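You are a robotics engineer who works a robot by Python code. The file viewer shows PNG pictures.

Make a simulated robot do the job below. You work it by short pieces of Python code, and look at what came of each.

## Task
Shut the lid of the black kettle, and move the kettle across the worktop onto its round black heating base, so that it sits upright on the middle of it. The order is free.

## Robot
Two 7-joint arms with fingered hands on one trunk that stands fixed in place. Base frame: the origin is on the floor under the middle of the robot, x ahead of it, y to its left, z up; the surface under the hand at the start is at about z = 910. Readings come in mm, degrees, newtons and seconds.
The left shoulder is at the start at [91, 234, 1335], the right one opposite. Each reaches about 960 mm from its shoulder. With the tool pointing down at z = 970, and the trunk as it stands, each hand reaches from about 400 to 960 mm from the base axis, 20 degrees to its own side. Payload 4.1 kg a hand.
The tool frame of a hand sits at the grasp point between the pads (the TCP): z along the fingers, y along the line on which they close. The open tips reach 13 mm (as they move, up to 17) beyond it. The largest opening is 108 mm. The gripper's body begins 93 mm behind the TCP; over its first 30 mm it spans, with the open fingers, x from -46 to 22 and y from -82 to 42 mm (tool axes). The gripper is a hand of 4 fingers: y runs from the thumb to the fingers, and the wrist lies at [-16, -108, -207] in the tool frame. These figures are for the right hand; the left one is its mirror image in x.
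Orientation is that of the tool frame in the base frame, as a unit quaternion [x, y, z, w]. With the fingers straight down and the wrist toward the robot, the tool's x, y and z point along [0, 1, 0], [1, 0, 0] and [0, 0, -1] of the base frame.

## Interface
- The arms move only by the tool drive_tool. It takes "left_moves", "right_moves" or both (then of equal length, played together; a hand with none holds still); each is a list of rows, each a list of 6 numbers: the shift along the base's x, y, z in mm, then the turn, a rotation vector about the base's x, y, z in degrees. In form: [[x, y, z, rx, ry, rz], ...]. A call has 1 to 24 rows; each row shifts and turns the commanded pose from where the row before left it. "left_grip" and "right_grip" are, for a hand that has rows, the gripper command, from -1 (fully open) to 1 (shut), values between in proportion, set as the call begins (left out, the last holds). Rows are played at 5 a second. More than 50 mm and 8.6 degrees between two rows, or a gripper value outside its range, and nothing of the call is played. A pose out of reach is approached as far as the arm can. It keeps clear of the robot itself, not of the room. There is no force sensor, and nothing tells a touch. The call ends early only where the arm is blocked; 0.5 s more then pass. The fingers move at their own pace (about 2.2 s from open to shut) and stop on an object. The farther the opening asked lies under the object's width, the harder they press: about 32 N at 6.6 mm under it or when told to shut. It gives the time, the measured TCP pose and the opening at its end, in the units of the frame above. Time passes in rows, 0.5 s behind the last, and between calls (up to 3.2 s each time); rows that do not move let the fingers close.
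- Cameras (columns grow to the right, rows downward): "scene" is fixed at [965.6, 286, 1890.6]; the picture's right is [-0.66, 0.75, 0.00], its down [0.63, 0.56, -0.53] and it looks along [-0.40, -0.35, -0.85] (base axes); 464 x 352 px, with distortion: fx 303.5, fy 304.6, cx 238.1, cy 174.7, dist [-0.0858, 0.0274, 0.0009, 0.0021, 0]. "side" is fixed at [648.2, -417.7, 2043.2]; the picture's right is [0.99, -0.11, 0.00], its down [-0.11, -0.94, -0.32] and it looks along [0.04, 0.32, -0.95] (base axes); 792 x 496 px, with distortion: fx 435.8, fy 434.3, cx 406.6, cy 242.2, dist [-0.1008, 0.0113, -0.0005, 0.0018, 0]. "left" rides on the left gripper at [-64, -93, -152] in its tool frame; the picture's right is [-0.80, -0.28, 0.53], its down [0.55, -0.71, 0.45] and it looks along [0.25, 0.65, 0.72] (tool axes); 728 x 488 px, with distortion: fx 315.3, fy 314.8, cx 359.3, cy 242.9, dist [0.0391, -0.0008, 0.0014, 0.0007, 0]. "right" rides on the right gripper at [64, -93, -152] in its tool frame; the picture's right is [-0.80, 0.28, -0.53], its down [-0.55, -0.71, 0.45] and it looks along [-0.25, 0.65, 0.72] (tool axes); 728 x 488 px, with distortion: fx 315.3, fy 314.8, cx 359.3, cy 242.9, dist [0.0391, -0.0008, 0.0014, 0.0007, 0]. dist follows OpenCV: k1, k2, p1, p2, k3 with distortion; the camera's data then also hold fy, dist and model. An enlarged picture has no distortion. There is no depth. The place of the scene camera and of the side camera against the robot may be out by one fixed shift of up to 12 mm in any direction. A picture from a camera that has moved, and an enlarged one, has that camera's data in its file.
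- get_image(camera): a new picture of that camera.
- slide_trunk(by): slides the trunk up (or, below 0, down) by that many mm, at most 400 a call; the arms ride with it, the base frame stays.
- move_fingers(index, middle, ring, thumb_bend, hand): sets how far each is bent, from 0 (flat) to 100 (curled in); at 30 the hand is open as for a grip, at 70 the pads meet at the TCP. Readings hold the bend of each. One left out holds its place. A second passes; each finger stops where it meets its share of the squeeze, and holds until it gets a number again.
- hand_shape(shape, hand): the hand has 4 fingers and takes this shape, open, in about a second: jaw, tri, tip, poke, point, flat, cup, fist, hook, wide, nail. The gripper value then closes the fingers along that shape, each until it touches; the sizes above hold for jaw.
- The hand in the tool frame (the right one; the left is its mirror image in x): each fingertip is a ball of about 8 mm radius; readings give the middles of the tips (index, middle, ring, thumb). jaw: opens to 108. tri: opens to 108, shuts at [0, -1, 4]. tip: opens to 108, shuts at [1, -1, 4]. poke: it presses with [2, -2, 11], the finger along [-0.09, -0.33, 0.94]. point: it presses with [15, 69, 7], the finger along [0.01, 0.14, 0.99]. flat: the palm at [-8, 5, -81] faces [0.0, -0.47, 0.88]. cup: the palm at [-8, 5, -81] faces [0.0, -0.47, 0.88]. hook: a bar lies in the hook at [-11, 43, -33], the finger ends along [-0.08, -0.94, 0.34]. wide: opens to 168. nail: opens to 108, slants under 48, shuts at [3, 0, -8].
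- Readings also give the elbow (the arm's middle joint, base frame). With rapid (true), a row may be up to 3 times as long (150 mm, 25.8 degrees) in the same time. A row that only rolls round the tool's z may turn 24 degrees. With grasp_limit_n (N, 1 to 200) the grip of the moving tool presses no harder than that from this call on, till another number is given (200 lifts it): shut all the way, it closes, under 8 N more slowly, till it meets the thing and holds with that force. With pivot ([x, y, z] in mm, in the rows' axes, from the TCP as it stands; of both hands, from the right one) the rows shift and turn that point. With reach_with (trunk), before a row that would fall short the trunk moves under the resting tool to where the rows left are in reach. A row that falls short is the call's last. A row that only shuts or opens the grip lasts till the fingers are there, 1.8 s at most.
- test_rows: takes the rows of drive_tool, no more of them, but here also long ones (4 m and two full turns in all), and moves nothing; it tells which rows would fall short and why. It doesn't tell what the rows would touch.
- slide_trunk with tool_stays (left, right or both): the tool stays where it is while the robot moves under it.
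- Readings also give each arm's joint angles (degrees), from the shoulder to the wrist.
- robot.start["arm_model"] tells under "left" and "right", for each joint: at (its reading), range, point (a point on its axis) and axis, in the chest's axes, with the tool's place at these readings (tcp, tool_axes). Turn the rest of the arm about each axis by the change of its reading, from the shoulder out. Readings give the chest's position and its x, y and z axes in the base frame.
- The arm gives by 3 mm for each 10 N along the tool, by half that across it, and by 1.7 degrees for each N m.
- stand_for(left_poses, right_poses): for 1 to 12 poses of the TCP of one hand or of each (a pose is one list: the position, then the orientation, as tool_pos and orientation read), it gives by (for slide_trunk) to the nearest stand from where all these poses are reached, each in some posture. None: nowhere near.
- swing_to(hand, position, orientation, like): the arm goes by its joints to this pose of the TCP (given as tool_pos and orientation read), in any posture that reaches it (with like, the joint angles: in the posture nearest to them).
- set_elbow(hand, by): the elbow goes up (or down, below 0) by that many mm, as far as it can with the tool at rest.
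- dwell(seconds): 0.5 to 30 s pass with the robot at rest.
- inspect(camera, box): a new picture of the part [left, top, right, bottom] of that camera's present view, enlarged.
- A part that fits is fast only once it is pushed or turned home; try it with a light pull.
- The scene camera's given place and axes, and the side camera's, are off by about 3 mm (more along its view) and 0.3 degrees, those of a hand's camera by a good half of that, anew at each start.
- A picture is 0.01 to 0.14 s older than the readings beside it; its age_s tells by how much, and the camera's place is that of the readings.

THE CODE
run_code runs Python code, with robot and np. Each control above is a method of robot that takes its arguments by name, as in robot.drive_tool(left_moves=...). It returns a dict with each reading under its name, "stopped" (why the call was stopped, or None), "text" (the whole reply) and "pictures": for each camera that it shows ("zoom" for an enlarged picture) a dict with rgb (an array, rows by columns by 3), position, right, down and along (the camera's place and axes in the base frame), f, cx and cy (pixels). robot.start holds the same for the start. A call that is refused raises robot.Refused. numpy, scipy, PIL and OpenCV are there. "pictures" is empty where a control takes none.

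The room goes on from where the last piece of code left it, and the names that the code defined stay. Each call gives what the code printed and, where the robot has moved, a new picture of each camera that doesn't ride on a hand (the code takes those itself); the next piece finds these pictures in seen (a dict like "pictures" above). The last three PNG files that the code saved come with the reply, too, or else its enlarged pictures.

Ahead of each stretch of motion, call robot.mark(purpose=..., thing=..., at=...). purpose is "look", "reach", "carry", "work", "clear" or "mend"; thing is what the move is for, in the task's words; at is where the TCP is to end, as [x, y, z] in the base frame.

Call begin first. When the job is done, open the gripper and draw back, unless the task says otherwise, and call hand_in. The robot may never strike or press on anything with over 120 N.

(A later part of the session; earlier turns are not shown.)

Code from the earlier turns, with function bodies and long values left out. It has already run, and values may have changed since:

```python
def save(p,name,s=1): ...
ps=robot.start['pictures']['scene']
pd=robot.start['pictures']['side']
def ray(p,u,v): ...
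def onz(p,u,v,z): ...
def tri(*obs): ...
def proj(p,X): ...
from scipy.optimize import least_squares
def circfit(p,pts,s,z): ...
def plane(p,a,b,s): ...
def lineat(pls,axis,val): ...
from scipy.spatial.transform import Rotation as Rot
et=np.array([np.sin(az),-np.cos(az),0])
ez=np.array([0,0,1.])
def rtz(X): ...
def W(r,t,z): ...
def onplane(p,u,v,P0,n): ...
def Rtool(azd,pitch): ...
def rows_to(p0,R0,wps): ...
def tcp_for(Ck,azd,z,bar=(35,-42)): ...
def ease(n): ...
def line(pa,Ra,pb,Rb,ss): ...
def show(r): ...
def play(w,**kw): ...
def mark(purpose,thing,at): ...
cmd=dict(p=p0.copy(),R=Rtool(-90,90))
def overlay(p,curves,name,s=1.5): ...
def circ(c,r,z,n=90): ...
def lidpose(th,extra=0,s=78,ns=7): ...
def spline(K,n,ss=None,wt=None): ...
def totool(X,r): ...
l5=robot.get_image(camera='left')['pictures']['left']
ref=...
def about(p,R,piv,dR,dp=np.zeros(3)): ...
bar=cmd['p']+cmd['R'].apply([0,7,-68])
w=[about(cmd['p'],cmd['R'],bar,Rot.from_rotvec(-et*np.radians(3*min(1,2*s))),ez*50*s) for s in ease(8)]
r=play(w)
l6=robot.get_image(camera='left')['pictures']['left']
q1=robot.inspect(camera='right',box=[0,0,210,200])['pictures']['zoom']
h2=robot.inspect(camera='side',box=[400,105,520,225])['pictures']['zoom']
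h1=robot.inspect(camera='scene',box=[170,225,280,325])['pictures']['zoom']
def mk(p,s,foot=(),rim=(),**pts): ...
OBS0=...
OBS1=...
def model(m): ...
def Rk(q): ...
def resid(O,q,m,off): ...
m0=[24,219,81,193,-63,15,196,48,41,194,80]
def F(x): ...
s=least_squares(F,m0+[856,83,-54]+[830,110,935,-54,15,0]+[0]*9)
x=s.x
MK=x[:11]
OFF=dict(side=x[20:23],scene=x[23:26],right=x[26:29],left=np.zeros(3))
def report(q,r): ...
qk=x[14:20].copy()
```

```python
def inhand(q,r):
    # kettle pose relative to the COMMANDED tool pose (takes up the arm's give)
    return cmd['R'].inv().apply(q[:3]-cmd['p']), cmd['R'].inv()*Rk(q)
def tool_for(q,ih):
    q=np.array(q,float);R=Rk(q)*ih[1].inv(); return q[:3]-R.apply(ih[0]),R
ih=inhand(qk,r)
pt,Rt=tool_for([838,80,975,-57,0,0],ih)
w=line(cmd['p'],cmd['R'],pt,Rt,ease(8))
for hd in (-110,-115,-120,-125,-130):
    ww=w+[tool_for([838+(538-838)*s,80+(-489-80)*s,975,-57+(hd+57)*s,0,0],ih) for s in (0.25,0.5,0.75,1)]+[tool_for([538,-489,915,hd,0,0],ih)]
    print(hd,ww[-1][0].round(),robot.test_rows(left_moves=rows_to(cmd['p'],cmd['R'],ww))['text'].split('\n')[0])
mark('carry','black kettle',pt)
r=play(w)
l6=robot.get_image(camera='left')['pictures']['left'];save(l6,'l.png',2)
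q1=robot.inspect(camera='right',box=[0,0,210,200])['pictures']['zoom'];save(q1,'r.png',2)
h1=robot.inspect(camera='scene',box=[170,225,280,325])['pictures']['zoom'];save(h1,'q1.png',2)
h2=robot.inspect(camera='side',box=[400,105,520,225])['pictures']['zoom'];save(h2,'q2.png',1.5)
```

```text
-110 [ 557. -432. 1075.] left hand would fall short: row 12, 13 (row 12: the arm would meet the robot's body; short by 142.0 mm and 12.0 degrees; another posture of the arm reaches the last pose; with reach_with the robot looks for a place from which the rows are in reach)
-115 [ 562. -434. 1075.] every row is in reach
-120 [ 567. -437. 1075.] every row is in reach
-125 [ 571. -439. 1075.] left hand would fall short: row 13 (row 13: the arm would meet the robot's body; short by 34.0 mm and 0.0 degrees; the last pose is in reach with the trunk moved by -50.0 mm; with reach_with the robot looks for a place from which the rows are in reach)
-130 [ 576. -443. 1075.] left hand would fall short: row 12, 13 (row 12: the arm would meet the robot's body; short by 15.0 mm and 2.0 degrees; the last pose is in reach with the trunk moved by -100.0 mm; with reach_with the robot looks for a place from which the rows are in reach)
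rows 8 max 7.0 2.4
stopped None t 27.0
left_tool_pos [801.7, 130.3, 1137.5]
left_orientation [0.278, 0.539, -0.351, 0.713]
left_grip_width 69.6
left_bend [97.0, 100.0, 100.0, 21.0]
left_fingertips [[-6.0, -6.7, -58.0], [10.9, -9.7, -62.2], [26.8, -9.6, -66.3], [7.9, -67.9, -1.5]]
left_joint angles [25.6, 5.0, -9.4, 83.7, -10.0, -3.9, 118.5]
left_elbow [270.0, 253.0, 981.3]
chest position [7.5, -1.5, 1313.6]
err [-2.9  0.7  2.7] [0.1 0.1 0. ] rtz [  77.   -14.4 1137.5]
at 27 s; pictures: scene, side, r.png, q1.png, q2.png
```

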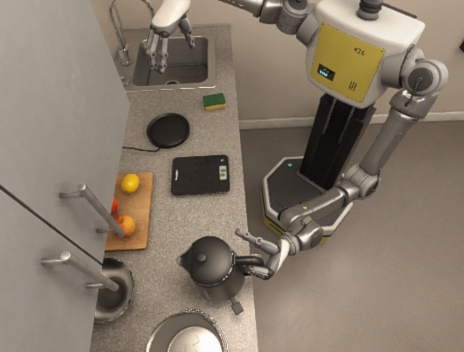

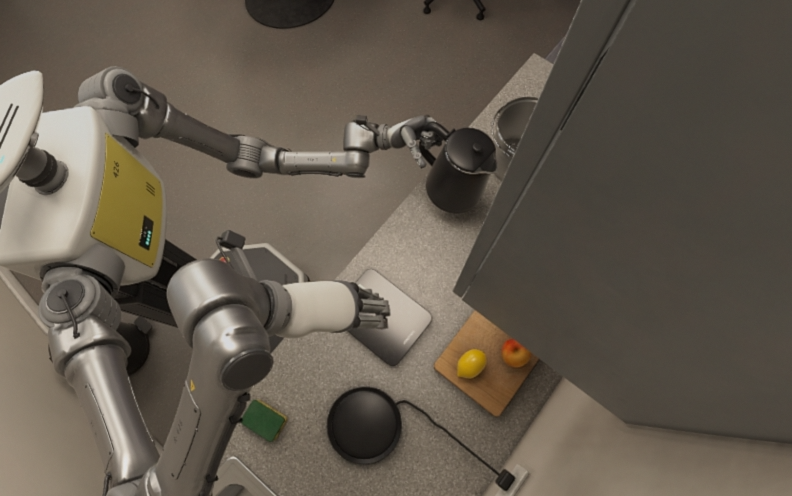

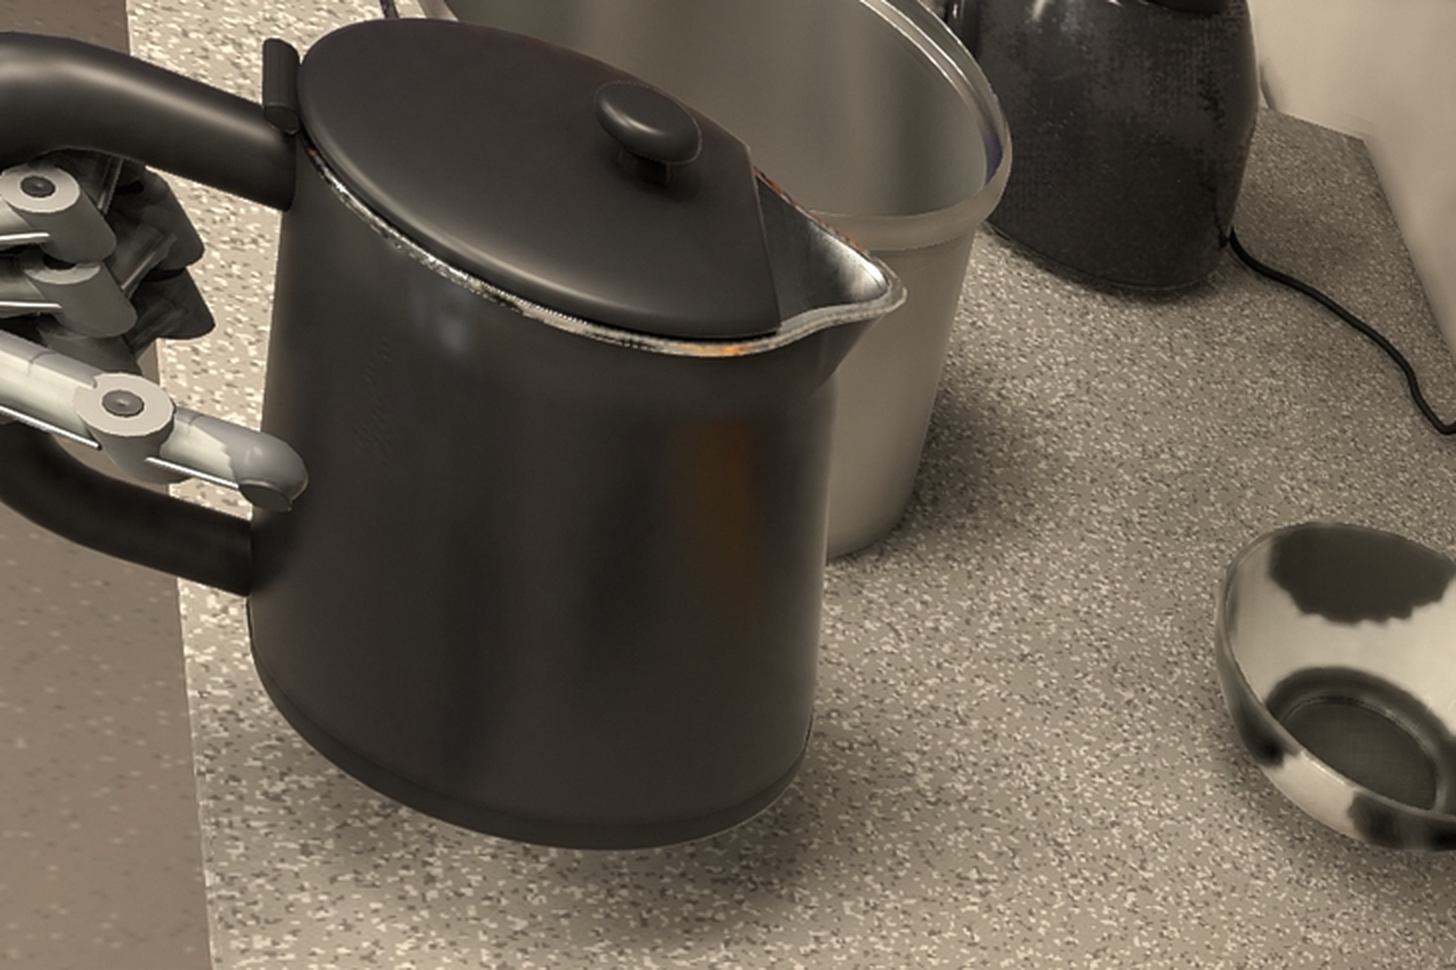

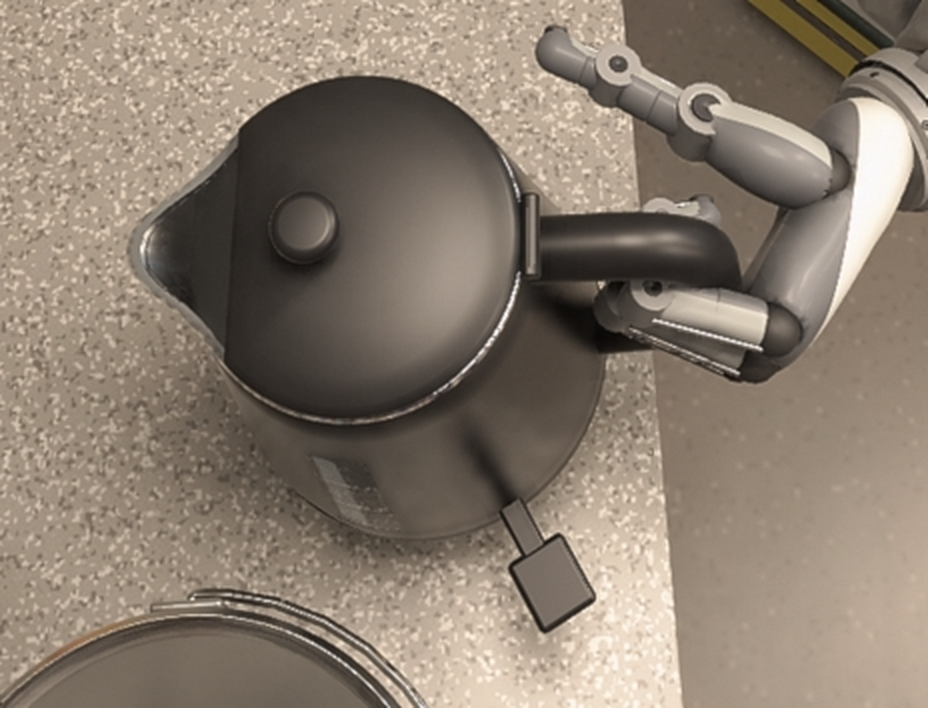

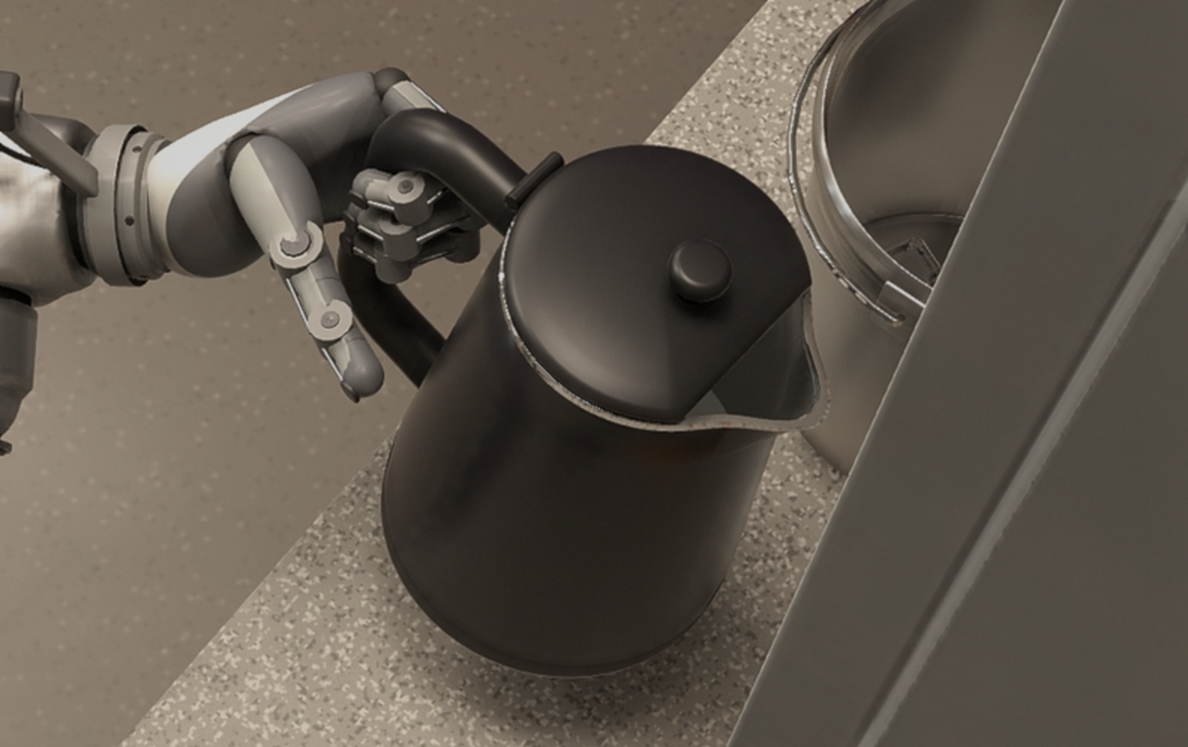

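```python
def fit(O,q0):
    s=least_squares(lambda q:resid(O,q,MK,OFF),np.array(q0,float));print('rms',np.sqrt((s.fun**2).mean()).round(2),np.abs(s.fun).max().round(1));return s.x
O={'right':mk(q1,2,[(252,650),(285,725),(380,795),(500,838),(620,849),(720,833),(790,785)],knob=(648,123),spout=(907,295),hR=(283,122),hL=(279,46),cR=(780,328),cL=(749,148)),
'side':mk(h2,1.5,[(381,500),(398,575),(460,645),(560,677),(640,663),(700,618)],knob=(700,271),spout=(820,423),hR=(513,202),hL=(558,155),cR=(682,421),cL=(811,285)),
'scene':mk(h1,2,[(350,524),(430,540),(520,508),(580,445),(604,375)],knob=(303,228),spout=(129,251),hR=(531,193),hL=(533,279),cR=(239,130),cL=(226,365))}
qk=fit(O,[838,80,975,-57,0,0]);report(qk,r)
cv2_=lambda q:[(q[:3]+Rk(q).apply(circ([0,0],79,1)),(0,255,0)),(q[:3]+Rk(q).apply(circ([0,0],61,190)),(0,255,0)),(q[:3]+Rk(q).apply(np.array(list(model(MK).values()))),(255,0,0))]
overlay(l6,cv2_(qk),'l.png',2)
```

```text
rms 0.74 1.8
pose [840.2  91.8 971.2 -48.1   3.8  -4.1] lowest 963.5 highest 979.0
in tool [174.7   4.8   8.1] axis [-0.943  0.094  0.32 ] spout dir [0.328 0.088 0.94 ]
at 27 s; pictures: l.png
```

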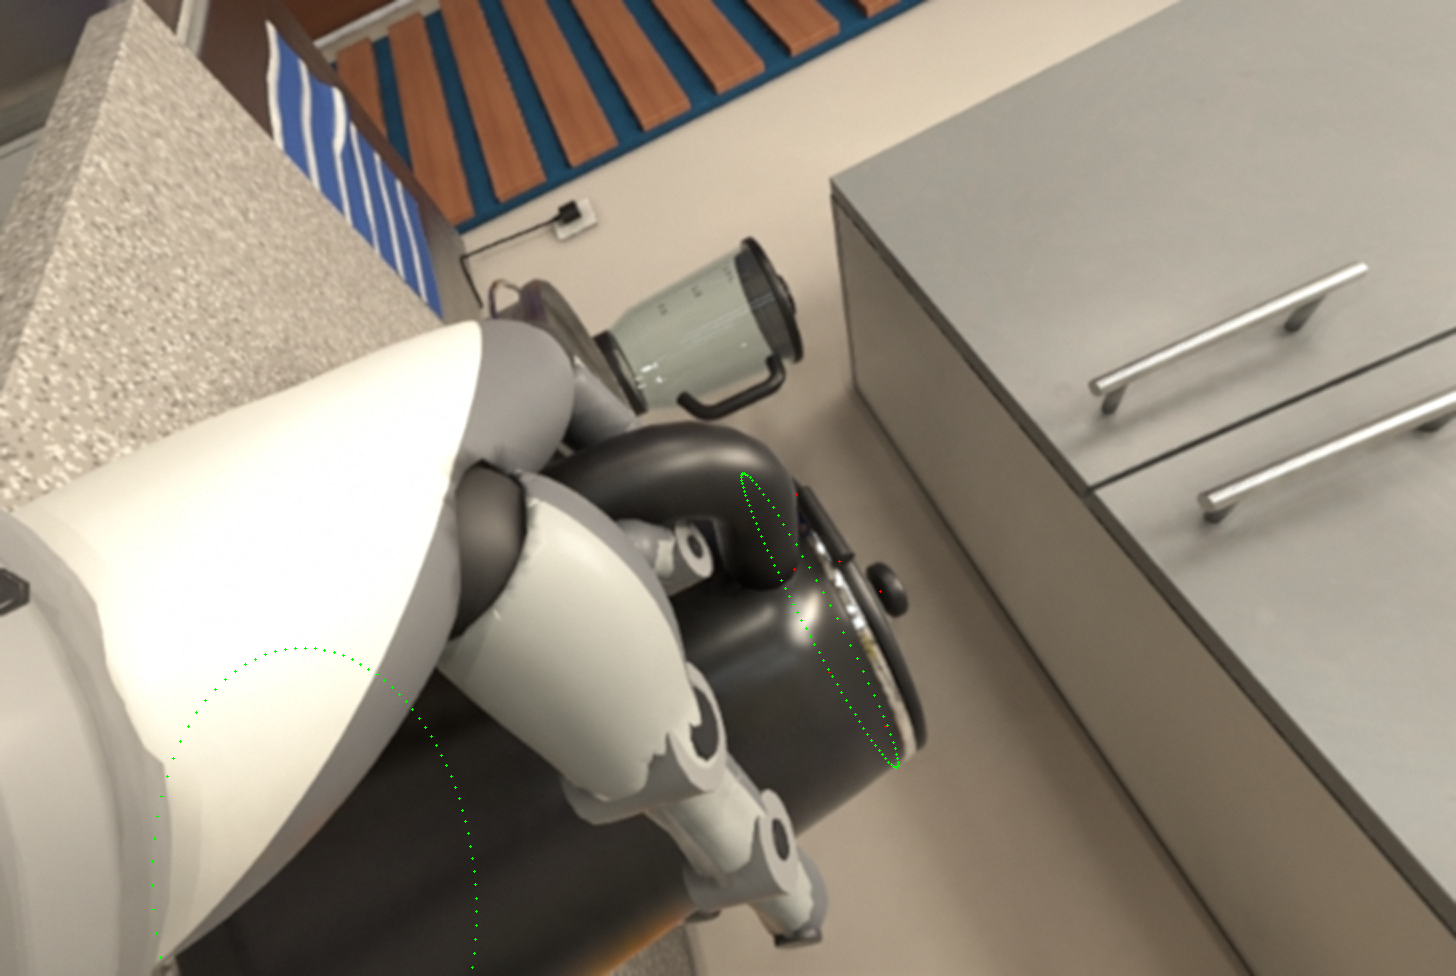

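```python
ih=inhand(qk,r)
def carry(hd,n=22,zc=968,pit=1.5):
    K=[qk.tolist(),[770,-60,978,qk[3]+(hd-qk[3])*0.25,2.5,-2],[650,-300,978,qk[3]+(hd-qk[3])*0.68,pit,0],[538,-489,zc,hd,pit,0]]
    return [tool_for(k,ih) for k in spline(K,n,wt=np.array([1,1,1,0,0,0]))]
for hd in (-90,-100,-105,-110,-115,-120,-125,-130):
    w=carry(hd); ww=w+[tool_for([538,-489,935,hd,0,0],ih),tool_for([538,-489,912,hd,0,0],ih)]
    print(hd,ww[-1][0].round(),robot.test_rows(left_moves=rows_to(cmd['p'],cmd['R'],ww))['text'].split('\n')[0])
    print('   ',robot.stand_for(left_poses=[list(map(float,p))+list(map(float,R.as_quat())) for p,R in ww[::3]+ww[-1:]])['text'])
```

```text
-90 [ 525. -426. 1071.] left hand would fall short: row 10, 11, 12, 13, 14, 15, 16, 17, 18, 19, 20, 21, 22, 23, 24 (row 10: the arm would meet the robot's body; short by 5.0 mm and 0.0 degrees; another posture of the arm reaches the last pose; with reach_with the robot looks for a place from which the rows are in reach)
    by: -200.0
-100 [ 537. -425. 1071.] left hand would fall short: row 15, 16, 17, 18, 19, 20, 21 (row 15: the arm would meet the robot's body; short by 38.0 mm and 3.0 degrees; another posture of the arm reaches the last pose; with reach_with the robot looks for a place from which the rows are in reach)
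    by: -300.0
-105 [ 542. -425. 1071.] every row is in reach
    by: -300.0
-110 [ 548. -426. 1071.] every row is in reach
    by: -300.0
-115 [ 553. -427. 1071.] left hand would fall short: row 24 (row 24: the arm would meet the robot's body; short by 23.0 mm and 0.0 degrees; the last pose is in reach with the trunk moved by -150.0 mm; with reach_with the robot looks for a place from which the rows are in reach)
    by: -300.0
-120 [ 559. -428. 1071.] left hand would fall short: row 23, 24 (row 23: the arm would meet the robot's body; short by 35.0 mm and 2.0 degrees; the last pose is in reach with the trunk moved by -100.0 mm; with reach_with the robot looks for a place from which the rows are in reach)
    by: -300.0
-125 [ 564. -430. 1071.] left hand would fall short: row 20, 21, 23, 24 (row 20: the arm would meet the robot's body; short by 18.0 mm and 2.0 degrees; the last pose is in reach with the trunk moved by -150.0 mm; with reach_with the robot looks for a place from which the rows are in reach)
    by: None
-130 [ 569. -433. 1071.] left hand would fall short: row 18, 19, 20, 21, 23, 24 (row 18: the arm is stretched; short by 6.0 mm and 1.0 degrees; the last pose is in reach with the trunk moved by -200.0 mm; with reach_with the robot looks for a place from which the rows are in reach)
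    by: None
at 27 s; pictures: scene, side
```

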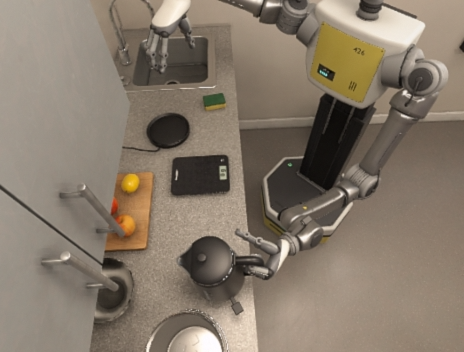

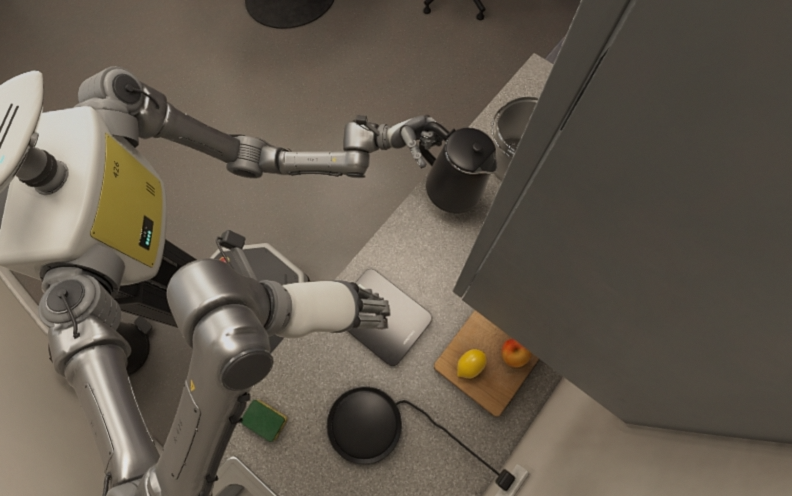

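```python
AM=robot.start['arm_model']['left'];q_at=np.array(AM['at']);PT=np.array(AM['point']);AX=np.array(AM['axis']);RG=np.array(AM['range'])
def fk(q,chest):
    R=np.eye(3);t=np.zeros(3);pts=[]
    for i in range(7):
        pts.append(R@PT[i]+t)
        Ri=Rot.from_rotvec(AX[i]/np.linalg.norm(AX[i])*np.radians(q[i]-q_at[i])).as_matrix()
        t=R@(PT[i]-Ri@PT[i])+t;R=R@Ri
    return R@np.array(AM['tcp'])+t+chest,Rot.from_matrix(R@np.array(AM['tool_axes']).T),np.array(pts)+chest
ch=np.array(r['chest position']);qn=np.array(r['left_joint angles'])
p,R,pts=fk(qn,ch);print(p.round(),r['left_tool_pos'],np.degrees((R*Rot.from_quat(r['left_orientation']).inv()).magnitude()).round(1));print(pts.round())
print('chest',[tri((ps,a[0]/3,a[1]/3),(pd,*b)) for a,b in [((1160,140),(105,133)),((1090,300),(158,190)),((935,215),(150,266)),((972,62),(88,235))]])
def segbox(a,b,ch):
    S=a+(b-a)*np.linspace(0.3,1,20)[:,None]-ch
    d=np.maximum(np.abs(S-np.array([10,0,-40]))-np.array([120,140,150]),0);return np.linalg.norm(d,axis=1).min()
def ik(p,R,q0,ch,ez_=None):
    def f(q):
        a,b,P=fk(q,ch);res=list(a-p)+list(np.degrees((b*R.inv()).as_rotvec())*5)+list((q-q0)*0.01)
        if ez_ is not None: res.append((P[3][2]-ez_)*0.2)
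        return res
    s=least_squares(f,np.clip(q0,RG[:,0]+1,RG[:,1]-1),bounds=(RG[:,0],RG[:,1]));return s.x,np.linalg.norm(s.fun[:6])
for dz in (0,-80,-150):
  for hd in (-95,-108):
    for e in (1000,1060,1120,1180):
        c=ch+[0,0,dz];p,R=tool_for([538,-489,920,hd,0,0],ih)
        q,err=ik(p,R,np.array([60,-10,-30,50,0,10,100.]),c,e);P=fk(q,c)[2]
        print(dz,hd,e,'q',q.round(),'err',err.round(1),'elbow',P[3].round(),'w',P[5].round(),P[6].round(),'chest gap',segbox(P[1],P[3],c).round())
```

```text
[ 798.  129. 1145.] [801.7, 130.3, 1137.5] 0.5
[[  72.  165. 1314.]
 [  82.  238. 1316.]
 [ 131.  244. 1212.]
 [ 272.  251.  983.]
 [ 379.  224.  984.]
 [ 596.  222. 1071.]
 [ 648.  207. 1084.]]
chest [(array([ 120.7,   98.7, 1372. ]), [5.1, 5.1]), (array([ 100.3,   93. , 1142.1]), [10.4, 10.4]), (array([ 119.4, -110.7, 1168.6]), [3.4, 3.4]), (array([ 116.4, -110.6, 1365.8]), [1.7, 1.7])]
0 -95 1000 q [ 35. -23. -53.  54.  21.  20.  91.] err 1.5 elbow [ 259.   48. 1032.] w [ 465. -219.  988.] [ 489. -266. 1005.] chest gap 28.0
0 -95 1060 q [ 47. -14. -68.  62.  74.  25.  59.] err 0.0 elbow [ 326.   85. 1060.] w [ 466. -220.  987.] [ 490. -267. 1004.] chest gap 56.0
0 -95 1120 q [ 62. -10. -86.  63.  99.  41.  57.] err 0.0 elbow [ 380.   85. 1120.] w [ 466. -220.  987.] [ 490. -267. 1004.] chest gap 65.0
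0 -95 1180 q [  75.  -12. -103.   62.  116.   55.   64.] err 0.0 elbow [ 399.   56. 1180.] w [ 466. -220.  987.] [ 490. -267. 1004.] chest gap 63.0
0 -108 1000 q [ 47. -22. -55.  35.   5.  35. 121.] err 5.5 elbow [ 304.   37. 1073.] w [ 523. -207.  989.] [ 536. -258. 1006.] chest gap 38.0
0 -108 1060 q [ 49. -23. -58.  33.  10.  37. 120.] err 1.7 elbow [ 308.   32. 1081.] w [ 527. -210.  988.] [ 540. -261. 1005.] chest gap 38.0
0 -108 1120 q [ 62. -14. -87.  45.  65.  40.  96.] err 0.0 elbow [ 366.   61. 1120.] w [ 528. -211.  987.] [ 541. -262. 1004.] chest gap 57.0
0 -108 1180 q [  76.  -16. -112.   47.   99.   54.   93.] err 0.0 elbow [ 387.   37. 1180.] w [ 528. -211.  987.] [ 541. -262. 1004.] chest gap 57.0
-80 -95 1000 q [ 35. -23. -48.  68.  28.   5.  81.] err 1.8 elbow [261.  48. 954.] w [ 468. -221.  987.] [ 492. -268. 1004.] chest gap 29.0
-80 -95 1060 q [ 35. -23. -48.  67.  27.   6.  83.] err 4.1 elbow [264.  47. 956.] w [ 470. -222.  986.] [ 494. -269. 1004.] chest gap 29.0
-80 -95 1120 q [ 76.  -5. -88.  75. 120.  46.  49.] err 0.0 elbow [ 427.   94. 1120.] w [ 466. -220.  987.] [ 490. -267. 1004.] chest gap 77.0
-80 -95 1180 q [  87.   -7. -102.   74.  130.   58.   59.] err 0.0 elbow [ 430.   61. 1180.] w [ 466. -220.  987.] [ 490. -267. 1004.] chest gap 71.0
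-80 -108 1000 q [ 50. -16. -59.  55.  19.  20. 115.] err 0.0 elbow [ 337.   70. 1000.] w [ 528. -211.  987.] [ 541. -262. 1004.] chest gap 54.0
-80 -108 1060 q [ 64.  -7. -77.  65.  76.  26.  81.] err 0.0 elbow [ 400.   99. 1060.] w [ 528. -211.  987.] [ 541. -262. 1004.] chest gap 73.0
-80 -108 1120 q [ 76.  -5. -91.  65.  96.  39.  79.] err 0.0 elbow [ 425.   89. 1120.] w [ 528. -211.  987.] [ 541. -262. 1004.] chest gap 76.0
-80 -108 1180 q [  88.   -8. -108.   64.  112.   53.   84.] err 0.0 elbow [ 427.   55. 1180.] w [ 528. -211.  987.] [ 541. -262. 1004.] chest gap 69.0
-150 -95 1000 q [ 39. -23. -46.  70.  -4.  -0. 115.] err 11.2 elbow [278.  44. 898.] w [ 476. -213.  991.] [ 498. -260. 1008.] chest gap 33.0
-150 -95 1060 q [ 39. -23. -45.  70.  -4.  -0. 116.] err 12.0 elbow [280.  44. 899.] w [ 478. -214.  992.] [ 500. -262. 1008.] chest gap 34.0
-150 -95 1120 q [ 40. -23. -45.  69.  -4.   0. 117.] err 13.2 elbow [282.  43. 901.] w [ 480. -215.  993.] [ 502. -263. 1009.] chest gap 34.0
-150 -95 1180 q [ 40. -23. -45.  68.  -4.   1. 117.] err 14.6 elbow [285.  43. 903.] w [ 482. -216.  993.] [ 504. -264. 1010.] chest gap 34.0
-150 -108 1000 q [ 65.  -5. -65.  74.  90.  14.  63.] err 0.0 elbow [ 411.  112. 1000.] w [ 528. -211.  987.] [ 541. -262. 1004.] chest gap 78.0
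-150 -108 1060 q [ 76.  -1. -78.  74. 102.  27.  67.] err 0.0 elbow [ 438.  113. 1060.] w [ 528. -211.  987.] [ 541. -262. 1004.] chest gap 83.0
-150 -108 1120 q [ 87.  -1. -92.  74. 111.  40.  73.] err 0.0 elbow [ 447.   95. 1120.] w [ 528. -211.  987.] [ 541. -262. 1004.] chest gap 82.0
-150 -108 1180 q [  99.   -4. -107.   72.  121.   54.   82.] err 0.0 elbow [ 437.   58. 1180.] w [ 528. -211.  987.] [ 541. -262. 1004.] chest gap 72.0
at 27 s; pictures: none, as the robot has not moved
```

```python
def fkall(q,chest):
    R=np.eye(3);t=np.zeros(3);pts=[];ax=[]
    for i in range(7):
        pts.append(R@PT[i]+t);ax.append(R@AX[i])
        Ri=Rot.from_rotvec(AX[i]/np.linalg.norm(AX[i])*np.radians(q[i]-q_at[i])).as_matrix()
        t=R@(PT[i]-Ri@PT[i])+t;R=R@Ri
    return np.array(pts)+chest,np.array(ax)
def ring(c,a,rad,n=40):
    u=np.cross(a,[0.1,0.2,1]);u/=np.linalg.norm(u);v=np.cross(a,u);t=np.linspace(0,2*np.pi,n)[:,None];return c+rad*(np.cos(t)*u+np.sin(t)*v)
P,A=fkall(qn,ch);P=P+(np.array(r['left_tool_pos'])-fk(qn,ch)[0]);print(A.round(2))
w1=robot.inspect(camera='side',box=[200,90,420,210])['pictures']['zoom'];w2=robot.inspect(camera='scene',box=[250,140,400,290])['pictures']['zoom']
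for im,nm,o,s_ in ((w1,'q2.png',OFF['side'],1.8),(w2,'q1.png',OFF['scene'],2.5)):
    cvs=[(ring(P[5]+A[5]*d,A[5],40)-o,c) for d,c in((-100,(255,0,0)),(-45,(255,128,0)),(45,(0,255,0)),(100,(0,128,255)))]+[(np.linspace(P[3],P[5],30)-o,(255,255,0)),(ring(P[3],A[3],50)-o,(255,0,255))]
    overlay(im,cvs,nm,s_)
```

```text
[[ 0.   -0.96 -0.3 ]
 [ 0.9  -0.13  0.42]
 [-0.43 -0.06  0.9 ]
 [-0.24 -0.96 -0.17]
 [-0.91  0.28 -0.29]
 [-0.18 -0.93 -0.33]
 [-0.94  0.26 -0.23]]
at 27 s; pictures: q2.png, q1.png
```

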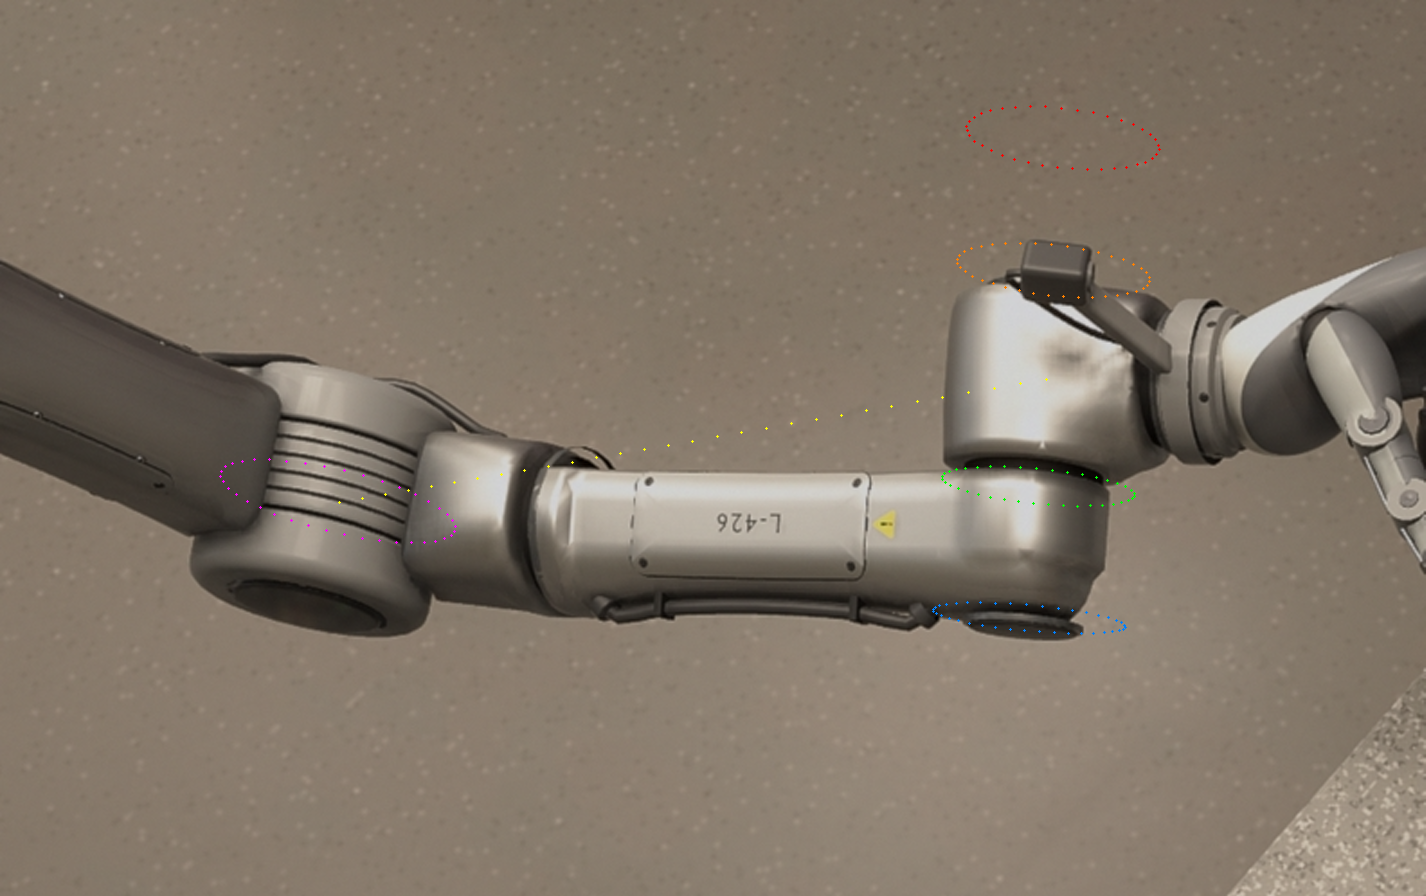

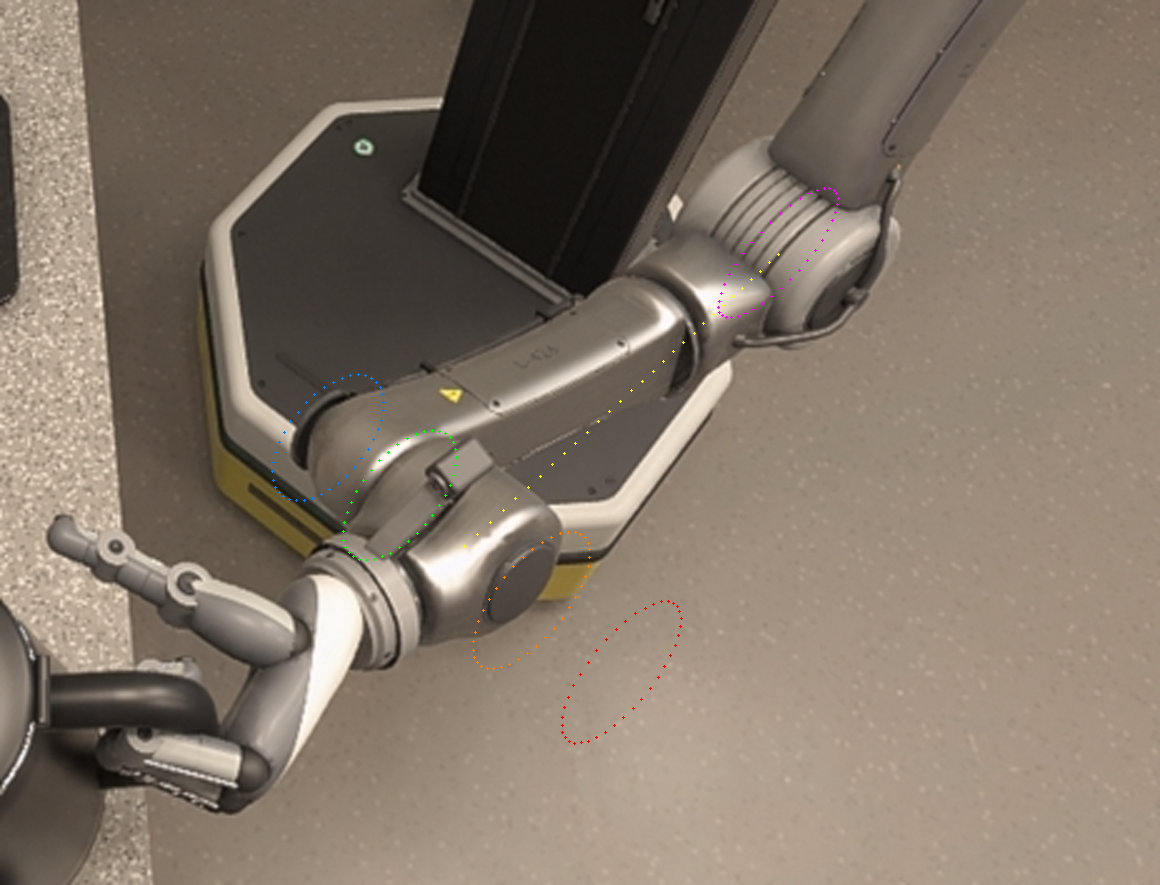

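```python
def low(q,c):
    P,A=fkall(q,c);X=np.vstack([ring(P[5]+A[5]*d,A[5],rad) for d,rad in((-38,36),(85,36),(103,26))]);i=X[:,2].argmin();return X[i].round(),A[5].round(2)
print('now',low(qn,ch))
for dz in (0,-80):
  for hd in (-90,-107):
   for pit in (0,10):
    q=np.array([50,-15,-55,50,15,20,110.])
    for e in (1040+dz,1080+dz,1120+dz,1160+dz):
        c=ch+[0,0,dz];p,R=tool_for([538,-489,925+80*np.sin(np.radians(pit)),hd,pit,0],ih)
        q,err=ik(p,R,q,c,e);P=fk(q,c)[2]
        print(dz,hd,pit,'q',q.round(),'err',err.round(),'elb',P[3].round(),'w',P[5].round(),'gap',segbox(P[1],P[3],c).round(),'low',*low(q,c))
```

```text
now (array([ 582.,  155., 1009.]), array([-0.18, -0.93, -0.33]))
0 -90 0 q [ 41. -16. -62.  67.  79.  21.  44.] err 0.0 elb [ 300.   81. 1040.] w [ 443. -228.  992.] gap 49.0 low [ 440. -226.  940.] [-0.64 -0.1   0.76]
0 -90 0 q [ 52. -11. -74.  67.  97.  34.  43.] err 0.0 elb [ 351.   92. 1080.] w [ 443. -228.  992.] gap 62.0 low [ 439. -227.  940.] [-0.63 -0.09  0.77]
0 -90 0 q [ 62. -10. -85.  67. 108.  44.  46.] err 0.0 elb [ 380.   85. 1120.] w [ 443. -228.  992.] gap 65.0 low [ 442. -226.  940.] [-0.67 -0.13  0.73]
0 -90 0 q [ 70. -11. -95.  66. 117.  53.  52.] err 0.0 elb [ 396.   68. 1160.] w [ 443. -228.  992.] gap 65.0 low [ 447. -229.  940.] [-0.71 -0.18  0.68]
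0 -90 10 q [ 43. -18. -44.  65. 157.   3. -45.] err 1.0 elb [ 310.   71. 1055.] w [ 442. -243. 1050.] gap 49.0 low [ 438. -244.  998.] [0.57 0.48 0.67]
0 -90 10 q [ 51. -13. -58.  70. 128.  17.  -1.] err 0.0 elb [ 346.   84. 1080.] w [ 443. -243. 1050.] gap 59.0 low [ 439. -215. 1006.] [-0.04  0.17  0.98]
0 -90 10 q [ 60. -10. -71.  71. 126.  29.  16.] err 0.0 elb [ 381.   87. 1120.] w [ 443. -243. 1050.] gap 66.0 low [ 420. -244. 1003.] [-0.29  0.02  0.96]
0 -90 10 q [ 69.  -9. -81.  70. 129.  37.  27.] err 0.0 elb [ 402.   79. 1160.] w [ 443. -243. 1050.] gap 68.0 low [ 428. -247. 1000.] [-0.44 -0.08  0.89]
0 -107 0 q [ 46. -23. -54.  36.   5.  34. 120.] err 2.0 elb [ 302.   36. 1072.] w [ 521. -210.  993.] gap 38.0 low [ 462. -237.  928.] [-0.85 -0.36 -0.37]
0 -107 0 q [ 50. -19. -65.  40.  25.  33. 112.] err 0.0 elb [ 321.   48. 1080.] w [ 523. -211.  992.] gap 45.0 low [ 454. -238.  937.] [-0.91 -0.33 -0.24]
0 -107 0 q [ 62. -13. -86.  49.  68.  38.  92.] err 0.0 elb [ 370.   69. 1120.] w [ 523. -211.  992.] gap 60.0 low [ 558. -205.  953.] [-0.97 -0.23  0.09]
0 -107 0 q [  71.  -13. -100.   50.   89.   47.   88.] err 0.0 elb [ 390.   58. 1160.] w [ 523. -211.  992.] gap 62.0 low [ 555. -206.  951.] [-0.97 -0.21  0.15]
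0 -107 10 q [ 47. -23. -49.  41. -18.  22. 134.] err 2.0 elb [ 305.   35. 1076.] w [ 517. -225. 1050.] gap 38.0 low [ 461. -247.  963.] [-0.69 -0.29 -0.66]
0 -107 10 q [ 49. -21. -55.  44.  -4.  20. 126.] err 0.0 elb [ 316.   42. 1080.] w [ 519. -226. 1050.] gap 42.0 low [ 452. -249.  971.] [-0.77 -0.29 -0.56]
0 -107 10 q [ 60. -11. -73.  59.  69.  16.  77.] err 0.0 elb [ 376.   79. 1120.] w [ 519. -226. 1050.] gap 63.0 low [ 547. -222. 1006.] [-0.95 -0.19  0.24]
0 -107 10 q [ 69.  -9. -84.  60.  88.  25.  71.] err 0.0 elb [ 401.   78. 1160.] w [ 519. -226. 1050.] gap 68.0 low [ 542. -224. 1003.] [-0.92 -0.17  0.35]
-80 -90 0 q [ 40. -16. -45.  77. 129.   7. -13.] err 0.0 elb [304.  84. 962.] w [ 443. -228.  992.] gap 51.0 low [ 447. -213.  942.] [0.14 0.43 0.89]
-80 -90 0 q [ 51. -10. -61.  79. 117.  24.  16.] err 0.0 elb [ 357.  105. 1000.] w [ 443. -228.  992.] gap 66.0 low [ 426. -216.  944.] [-0.29  0.18  0.94]
-80 -90 0 q [ 60.  -7. -71.  79. 119.  34.  26.] err 0.0 elb [ 391.  108. 1040.] w [ 443. -228.  992.] gap 73.0 low [ 428. -223.  942.] [-0.43  0.08  0.9 ]
-80 -90 0 q [ 68.  -5. -79.  78. 122.  43.  33.] err 0.0 elb [ 412.  103. 1080.] w [ 443. -228.  992.] gap 76.0 low [ 432. -229.  941.] [-0.53  0.    0.85]
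-80 -90 10 q [ 40. -23. -47.  61. -64.  -5. 172.] err 9.0 elb [283.  42. 972.] w [ 441. -237. 1059.] gap 34.0 low [ 442. -235.  952.] [-0.07 -0.21 -0.98]
-80 -90 10 q [ 41. -23. -47.  60. -64.  -5. 172.] err 9.0 elb [285.  42. 974.] w [ 442. -238. 1059.] gap 34.0 low [ 442. -235.  953.] [-0.07 -0.21 -0.98]
-80 -90 10 q [ 41. -23. -47.  60. -64.  -5. 172.] err 9.0 elb [286.  42. 975.] w [ 442. -239. 1060.] gap 35.0 low [ 442. -236.  954.] [-0.07 -0.21 -0.98]
-80 -90 10 q [ 41. -23. -47.  60. -63.  -5. 172.] err 10.0 elb [287.  41. 976.] w [ 443. -240. 1061.] gap 35.0 low [ 445. -237.  955.] [-0.07 -0.2  -0.98]
-80 -107 0 q [ 44. -23. -43.  47. -22.  25. 139.] err 1.0 elb [298.  39. 986.] w [ 522. -210.  992.] gap 38.0 low [ 468. -244.  907.] [-0.66 -0.4  -0.63]
-80 -107 0 q [ 51. -14. -60.  59.  28.  17. 107.] err 0.0 elb [ 341.   77. 1000.] w [ 523. -211.  992.] gap 57.0 low [ 450. -237.  943.] [-0.94 -0.31 -0.16]
-80 -107 0 q [ 60.  -8. -71.  66.  71.  21.  79.] err 0.0 elb [ 387.  101. 1040.] w [ 523. -211.  992.] gap 70.0 low [ 549. -209.  946.] [-0.94 -0.15  0.3 ]
-80 -107 0 q [ 68.  -5. -80.  67.  87.  29.  74.] err 0.0 elb [ 412.  102. 1080.] w [ 523. -211.  992.] gap 76.0 low [ 546. -211.  945.] [-0.92 -0.12  0.37]
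-80 -107 10 q [ 48. -23. -40.  48. -49.  19. 162.] err 2.0 elb [ 313.   35. 1003.] w [ 517. -225. 1050.] gap 40.0 low [ 505. -235.  945.] [-0.3  -0.24 -0.92]
-80 -107 10 q [ 49. -23. -40.  48. -48.  19. 161.] err 0.0 elb [ 315.   34. 1005.] w [ 519. -226. 1050.] gap 40.0 low [ 505. -236.  945.] [-0.31 -0.24 -0.92]
-80 -107 10 q [ 55. -14. -58.  66.  39.   1.  94.] err 1.0 elb [ 359.   73. 1022.] w [ 520. -226. 1050.] gap 59.0 low [ 440. -248. 1011.] [-0.97 -0.24 -0.04]
-80 -107 10 q [ 57. -13. -58.  67.  54.   0.  81.] err 5.0 elb [ 367.   76. 1029.] w [ 525. -228. 1050.] gap 61.0 low [ 555. -223. 1007.] [-0.96 -0.19  0.18]
at 27 s; pictures: none, as the robot has not moved
```

```python
B=np.array([540.5,-488.7,925.])
def tilted(hd,pit,up=0,roll=0,B=B):
    d=np.array([np.cos(np.radians(hd)),np.sin(np.radians(hd)),0]);q=np.array([0,0,0,hd,pit,roll],float)
    q[:3]=B+79*d+ez*up-Rk(q).apply([79,0,0]);return q
def carry(hd,n=22,pit=8):
    e=tilted(hd,pit,32,-1)
    K=[qk.tolist(),[785,-55,988,qk[3]+(hd-qk[3])*0.28,5,-3],[665,-300,992,qk[3]+(hd-qk[3])*0.75,pit-1,-1.5],[572,-445,980,hd+3,pit,-1],e.tolist()]
    return [tool_for(k,ih) for k in spline(K,n,wt=np.array([1,1,1,0,0,0]))]
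def land(hd,pit,ih):
    p,R=tool_for(tilted(hd,pit,0,-1),ih);d=np.array([np.cos(np.radians(hd)),np.sin(np.radians(hd)),0])
    return [(p,R),(p-24*d-32*ez,R),(p-150*d-32*ez,R)]
for hd in (-85,-90,-95,-100,-105,-110,-115,-120):
    w=carry(hd,20); ww=w+land(hd,8,ih)
    print(hd,ww[-2][0].round(),robot.test_rows(left_moves=rows_to(cmd['p'],cmd['R'],ww))['text'].split('\n')[0])
```

```text
-85 [ 525. -427. 1071.] left hand would fall short: row 12, 13, 14, 15, 16, 17, 18, 19, 20, 21, 22, 23 (row 12: the arm would meet the robot's body; short by 34.0 mm and 2.0 degrees; another posture of the arm reaches the last pose; with reach_with the robot looks for a place from which the rows are in reach)
-90 [ 531. -426. 1071.] left hand would fall short: row 13, 14, 15, 16, 17, 18, 19, 20, 21, 22, 23 (row 13: the arm would meet the robot's body; short by 41.0 mm and 2.0 degrees; another posture of the arm reaches the last pose; with reach_with the robot looks for a place from which the rows are in reach)
-95 [ 536. -425. 1071.] left hand would fall short: row 14, 15, 16, 17, 18, 19, 20, 21, 22, 23 (row 14: the arm would meet the robot's body; short by 30.0 mm and 2.0 degrees; another posture of the arm reaches the last pose; with reach_with the robot looks for a place from which the rows are in reach)
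-100 [ 542. -425. 1071.] left hand would fall short: row 15, 16, 17, 18, 19, 20, 21, 22, 23 (row 15: the arm would meet the robot's body; short by 10.0 mm and 1.0 degrees; another posture of the arm reaches the last pose; with reach_with the robot looks for a place from which the rows are in reach)
-105 [ 547. -425. 1071.] left hand would fall short: row 18 (row 18: the arm would meet the robot's body; short by 8.0 mm and 0.0 degrees; another posture of the arm reaches the last pose; with reach_with the robot looks for a place from which the rows are in reach)
-110 [ 553. -426. 1071.] every row is in reach
-115 [ 558. -427. 1071.] every row is in reach
-120 [ 564. -429. 1071.] left hand would fall short: row 21, 22 (row 21: the arm would meet the robot's body; short by 15.0 mm and 0.0 degrees; another posture of the arm reaches the last pose; with reach_with the robot looks for a place from which the rows are in reach)
at 27 s; pictures: scene, side
```

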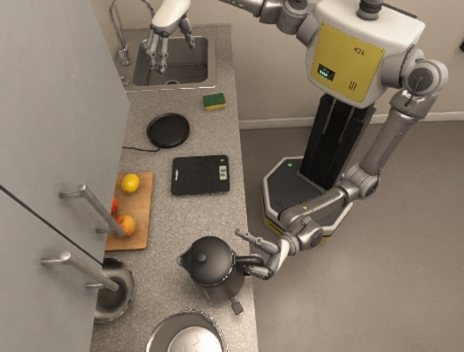

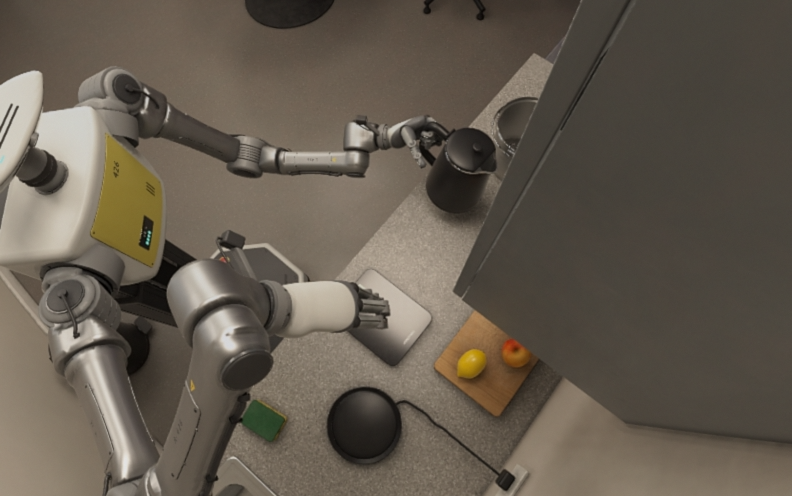

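```python
GB=np.array([0,8,-65.])   # handle bar in the tool frame
print('bar in kettle frame now',Rk(qk).inv().apply(np.array(r['left_tool_pos'])+Rot.from_quat(r['left_orientation']).apply(GB)-qk[:3]).round(1))
def seated(hd,back=0):
    d=np.array([np.cos(np.radians(hd)),np.sin(np.radians(hd)),0]);R=Rtool(hd-3,-2)
    return B-(124+back)*d+ez*142-R.apply(GB),R
ok={}
for hd in (-108,-110,-112,-114,-116):
    w=carry(hd,21); ww=w+[tool_for(tilted(hd,8,0,-1),ih),seated(hd),seated(hd,110)]
    ok[hd]=robot.test_rows(left_moves=rows_to(cmd['p'],cmd['R'],ww))['text'].split('\n')[0];print(hd,ww[-2][0].round(),ok[hd])
w=carry(-112,24);a=np.array(rows_to(cmd['p'],cmd['R'],w));print(np.linalg.norm(a[:,:3],axis=1).round(),np.linalg.norm(a[:,3:],axis=1).round(1))
q=qn.copy()
for p,R in (w+[tool_for(tilted(-112,8,0,-1),ih),seated(-112)])[1::2]+[seated(-112)]:
    q,err=ik(p,R,q,ch);P=fk(q,ch)[2];print(q.round(),err.round(),'elb',P[3].round(),'edge',round((604-(P[3][0]-P[3][1]))/1.414),'low',low(q,ch)[0])
```

```text
bar in kettle frame now [-125.8    1.   141.6]
-108 [ 548. -429. 1069.] every row is in reach
-110 [ 550. -429. 1069.] every row is in reach
-112 [ 552. -429. 1069.] every row is in reach
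-114 [ 554. -430. 1069.] every row is in reach
-116 [ 556. -430. 1069.] every row is in reach
[ 3.  8. 13. 18. 23. 27. 31. 34. 37. 39. 41. 42. 42. 41. 40. 38. 36. 32.
 28. 23. 19. 14.  8.  3.] [0.3 1.  1.6 2.2 2.8 3.3 3.7 4.1 4.5 4.8 5.  4.9 4.7 4.2 3.6 3.2 2.8 2.3
 1.9 1.5 1.  0.7 0.4 0.1]
[ 26.   5. -10.  82.  -9.  -3. 118.] 0.0 elb [276. 250. 985.] edge 409 low [ 586.  150. 1002.]
[ 27.   6. -14.  83.  -8.  -3. 120.] 0.0 elb [278. 255. 986.] edge 411 low [ 582.  136. 1005.]
[ 28.   8. -20.  84.  -6.  -3. 121.] 0.0 elb [285. 262. 991.] edge 411 low [ 576.  113. 1010.]
[ 30.   9. -27.  84.  -4.  -2. 123.] 0.0 elb [297. 265. 999.] edge 404 low [ 570.   81. 1013.]
[ 34.  10. -35.  82.  -1.   0. 125.] 0.0 elb [ 317.  261. 1013.] edge 387 low [ 563.   45. 1014.]
[ 39.   9. -44.  78.   2.   4. 128.] 0.0 elb [ 343.  244. 1033.] edge 357 low [ 547.  -17. 1014.]
[ 45.   5. -51.  72.   5.   9. 129.] 0.0 elb [ 364.  211. 1054.] edge 319 low [ 542.  -70. 1014.]
[ 49.  -0. -56.  66.   6.  12. 130.] 0.0 elb [ 373.  168. 1072.] edge 283 low [ 529. -125. 1012.]
[ 53.  -6. -59.  59.   8.  16. 129.] 0.0 elb [ 371.  125. 1086.] edge 253 low [ 511. -175. 1008.]
[ 55. -12. -62.  52.   9.  19. 129.] 0.0 elb [ 364.   87. 1098.] edge 232 low [ 494. -210. 1003.]
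[ 56. -16. -63.  46.  11.  22. 128.] 0.0 elb [ 355.   61. 1106.] edge 220 low [ 481. -234.  997.]
[ 57. -17. -64.  44.  11.  24. 127.] 0.0 elb [ 351.   52. 1109.] edge 216 low [ 477. -242.  994.]
[ 54. -13. -67.  48.   8.  15. 128.] 0.0 elb [ 353.   82. 1089.] edge 235 low [ 476. -211.  963.]
[ 54. -13. -67.  48.   8.  15. 128.] 0.0 elb [ 353.   82. 1089.] edge 235 low [ 476. -211.  963.]
at 27 s; pictures: scene, side
```

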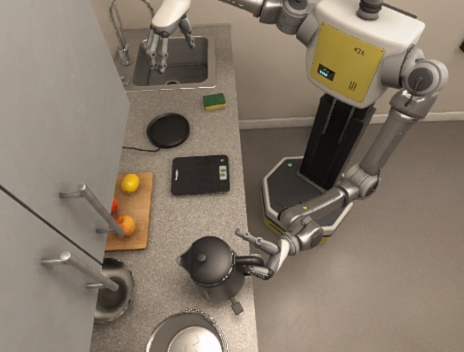

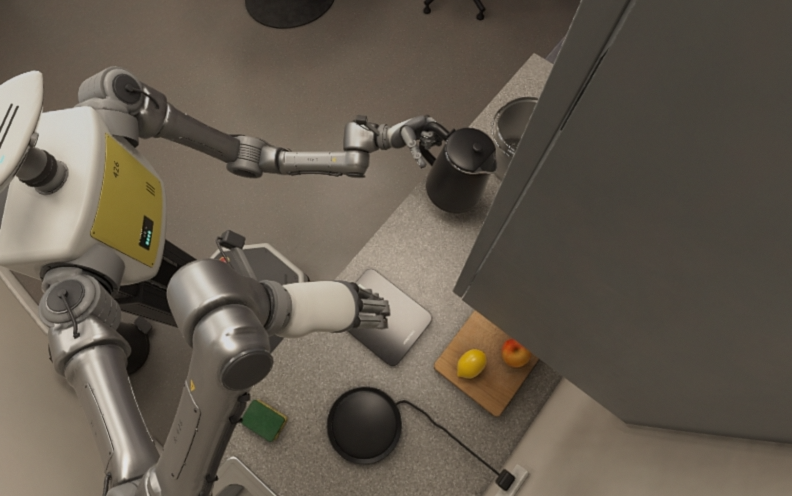

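```python
HB=-112
w=carry(HB,24)
t=robot.test_rows(left_moves=rows_to(cmd['p'],cmd['R'],w))['text'];assert t.startswith('every'),t
mark('carry','black kettle',w[-1][0])
r=play(w)
def looks():
    global l6,q1,h1,h2
    l6=robot.get_image(camera='left')['pictures']['left']
    q1=robot.inspect(camera='right',box=[200,290,420,488])['pictures']['zoom'];save(q1,'r.png',2)
    h1=robot.inspect(camera='scene',box=[115,65,215,165])['pictures']['zoom'];save(h1,'q1.png',2)
    h2=robot.inspect(camera='side',box=[295,360,425,490])['pictures']['zoom'];save(h2,'q2.png',1.5)
looks();print(low(np.array(r['left_joint angles']),np.array(r['chest position'])))
```

```text
rows 24 max 42.0 5.0
stopped None t 33.0
left_tool_pos [542.4, -450.4, 1136.3]
left_orientation [-0.561, -0.308, 0.646, -0.416]
left_grip_width 69.7
left_bend [97.0, 100.0, 100.0, 21.0]
left_fingertips [[-6.0, -6.7, -58.0], [10.1, -8.2, -62.8], [26.9, -11.4, -67.4], [7.9, -67.9, -1.5]]
left_joint angles [61.4, -11.3, -71.7, 56.2, 42.1, 18.0, 105.4]
left_elbow [376.9, 77.9, 1118.6]
chest position [6.9, -5.3, 1311.3]
err [-3.7 -1.7  1.6] [ 0.4 -0.4 -0. ] rtz [-225.9 -573.6 1136.3]
(array([ 467., -242., 1028.]), array([-0.96, -0.2 , -0.22]))
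at 33 s; pictures: scene, side, r.png, q1.png, q2.png
```

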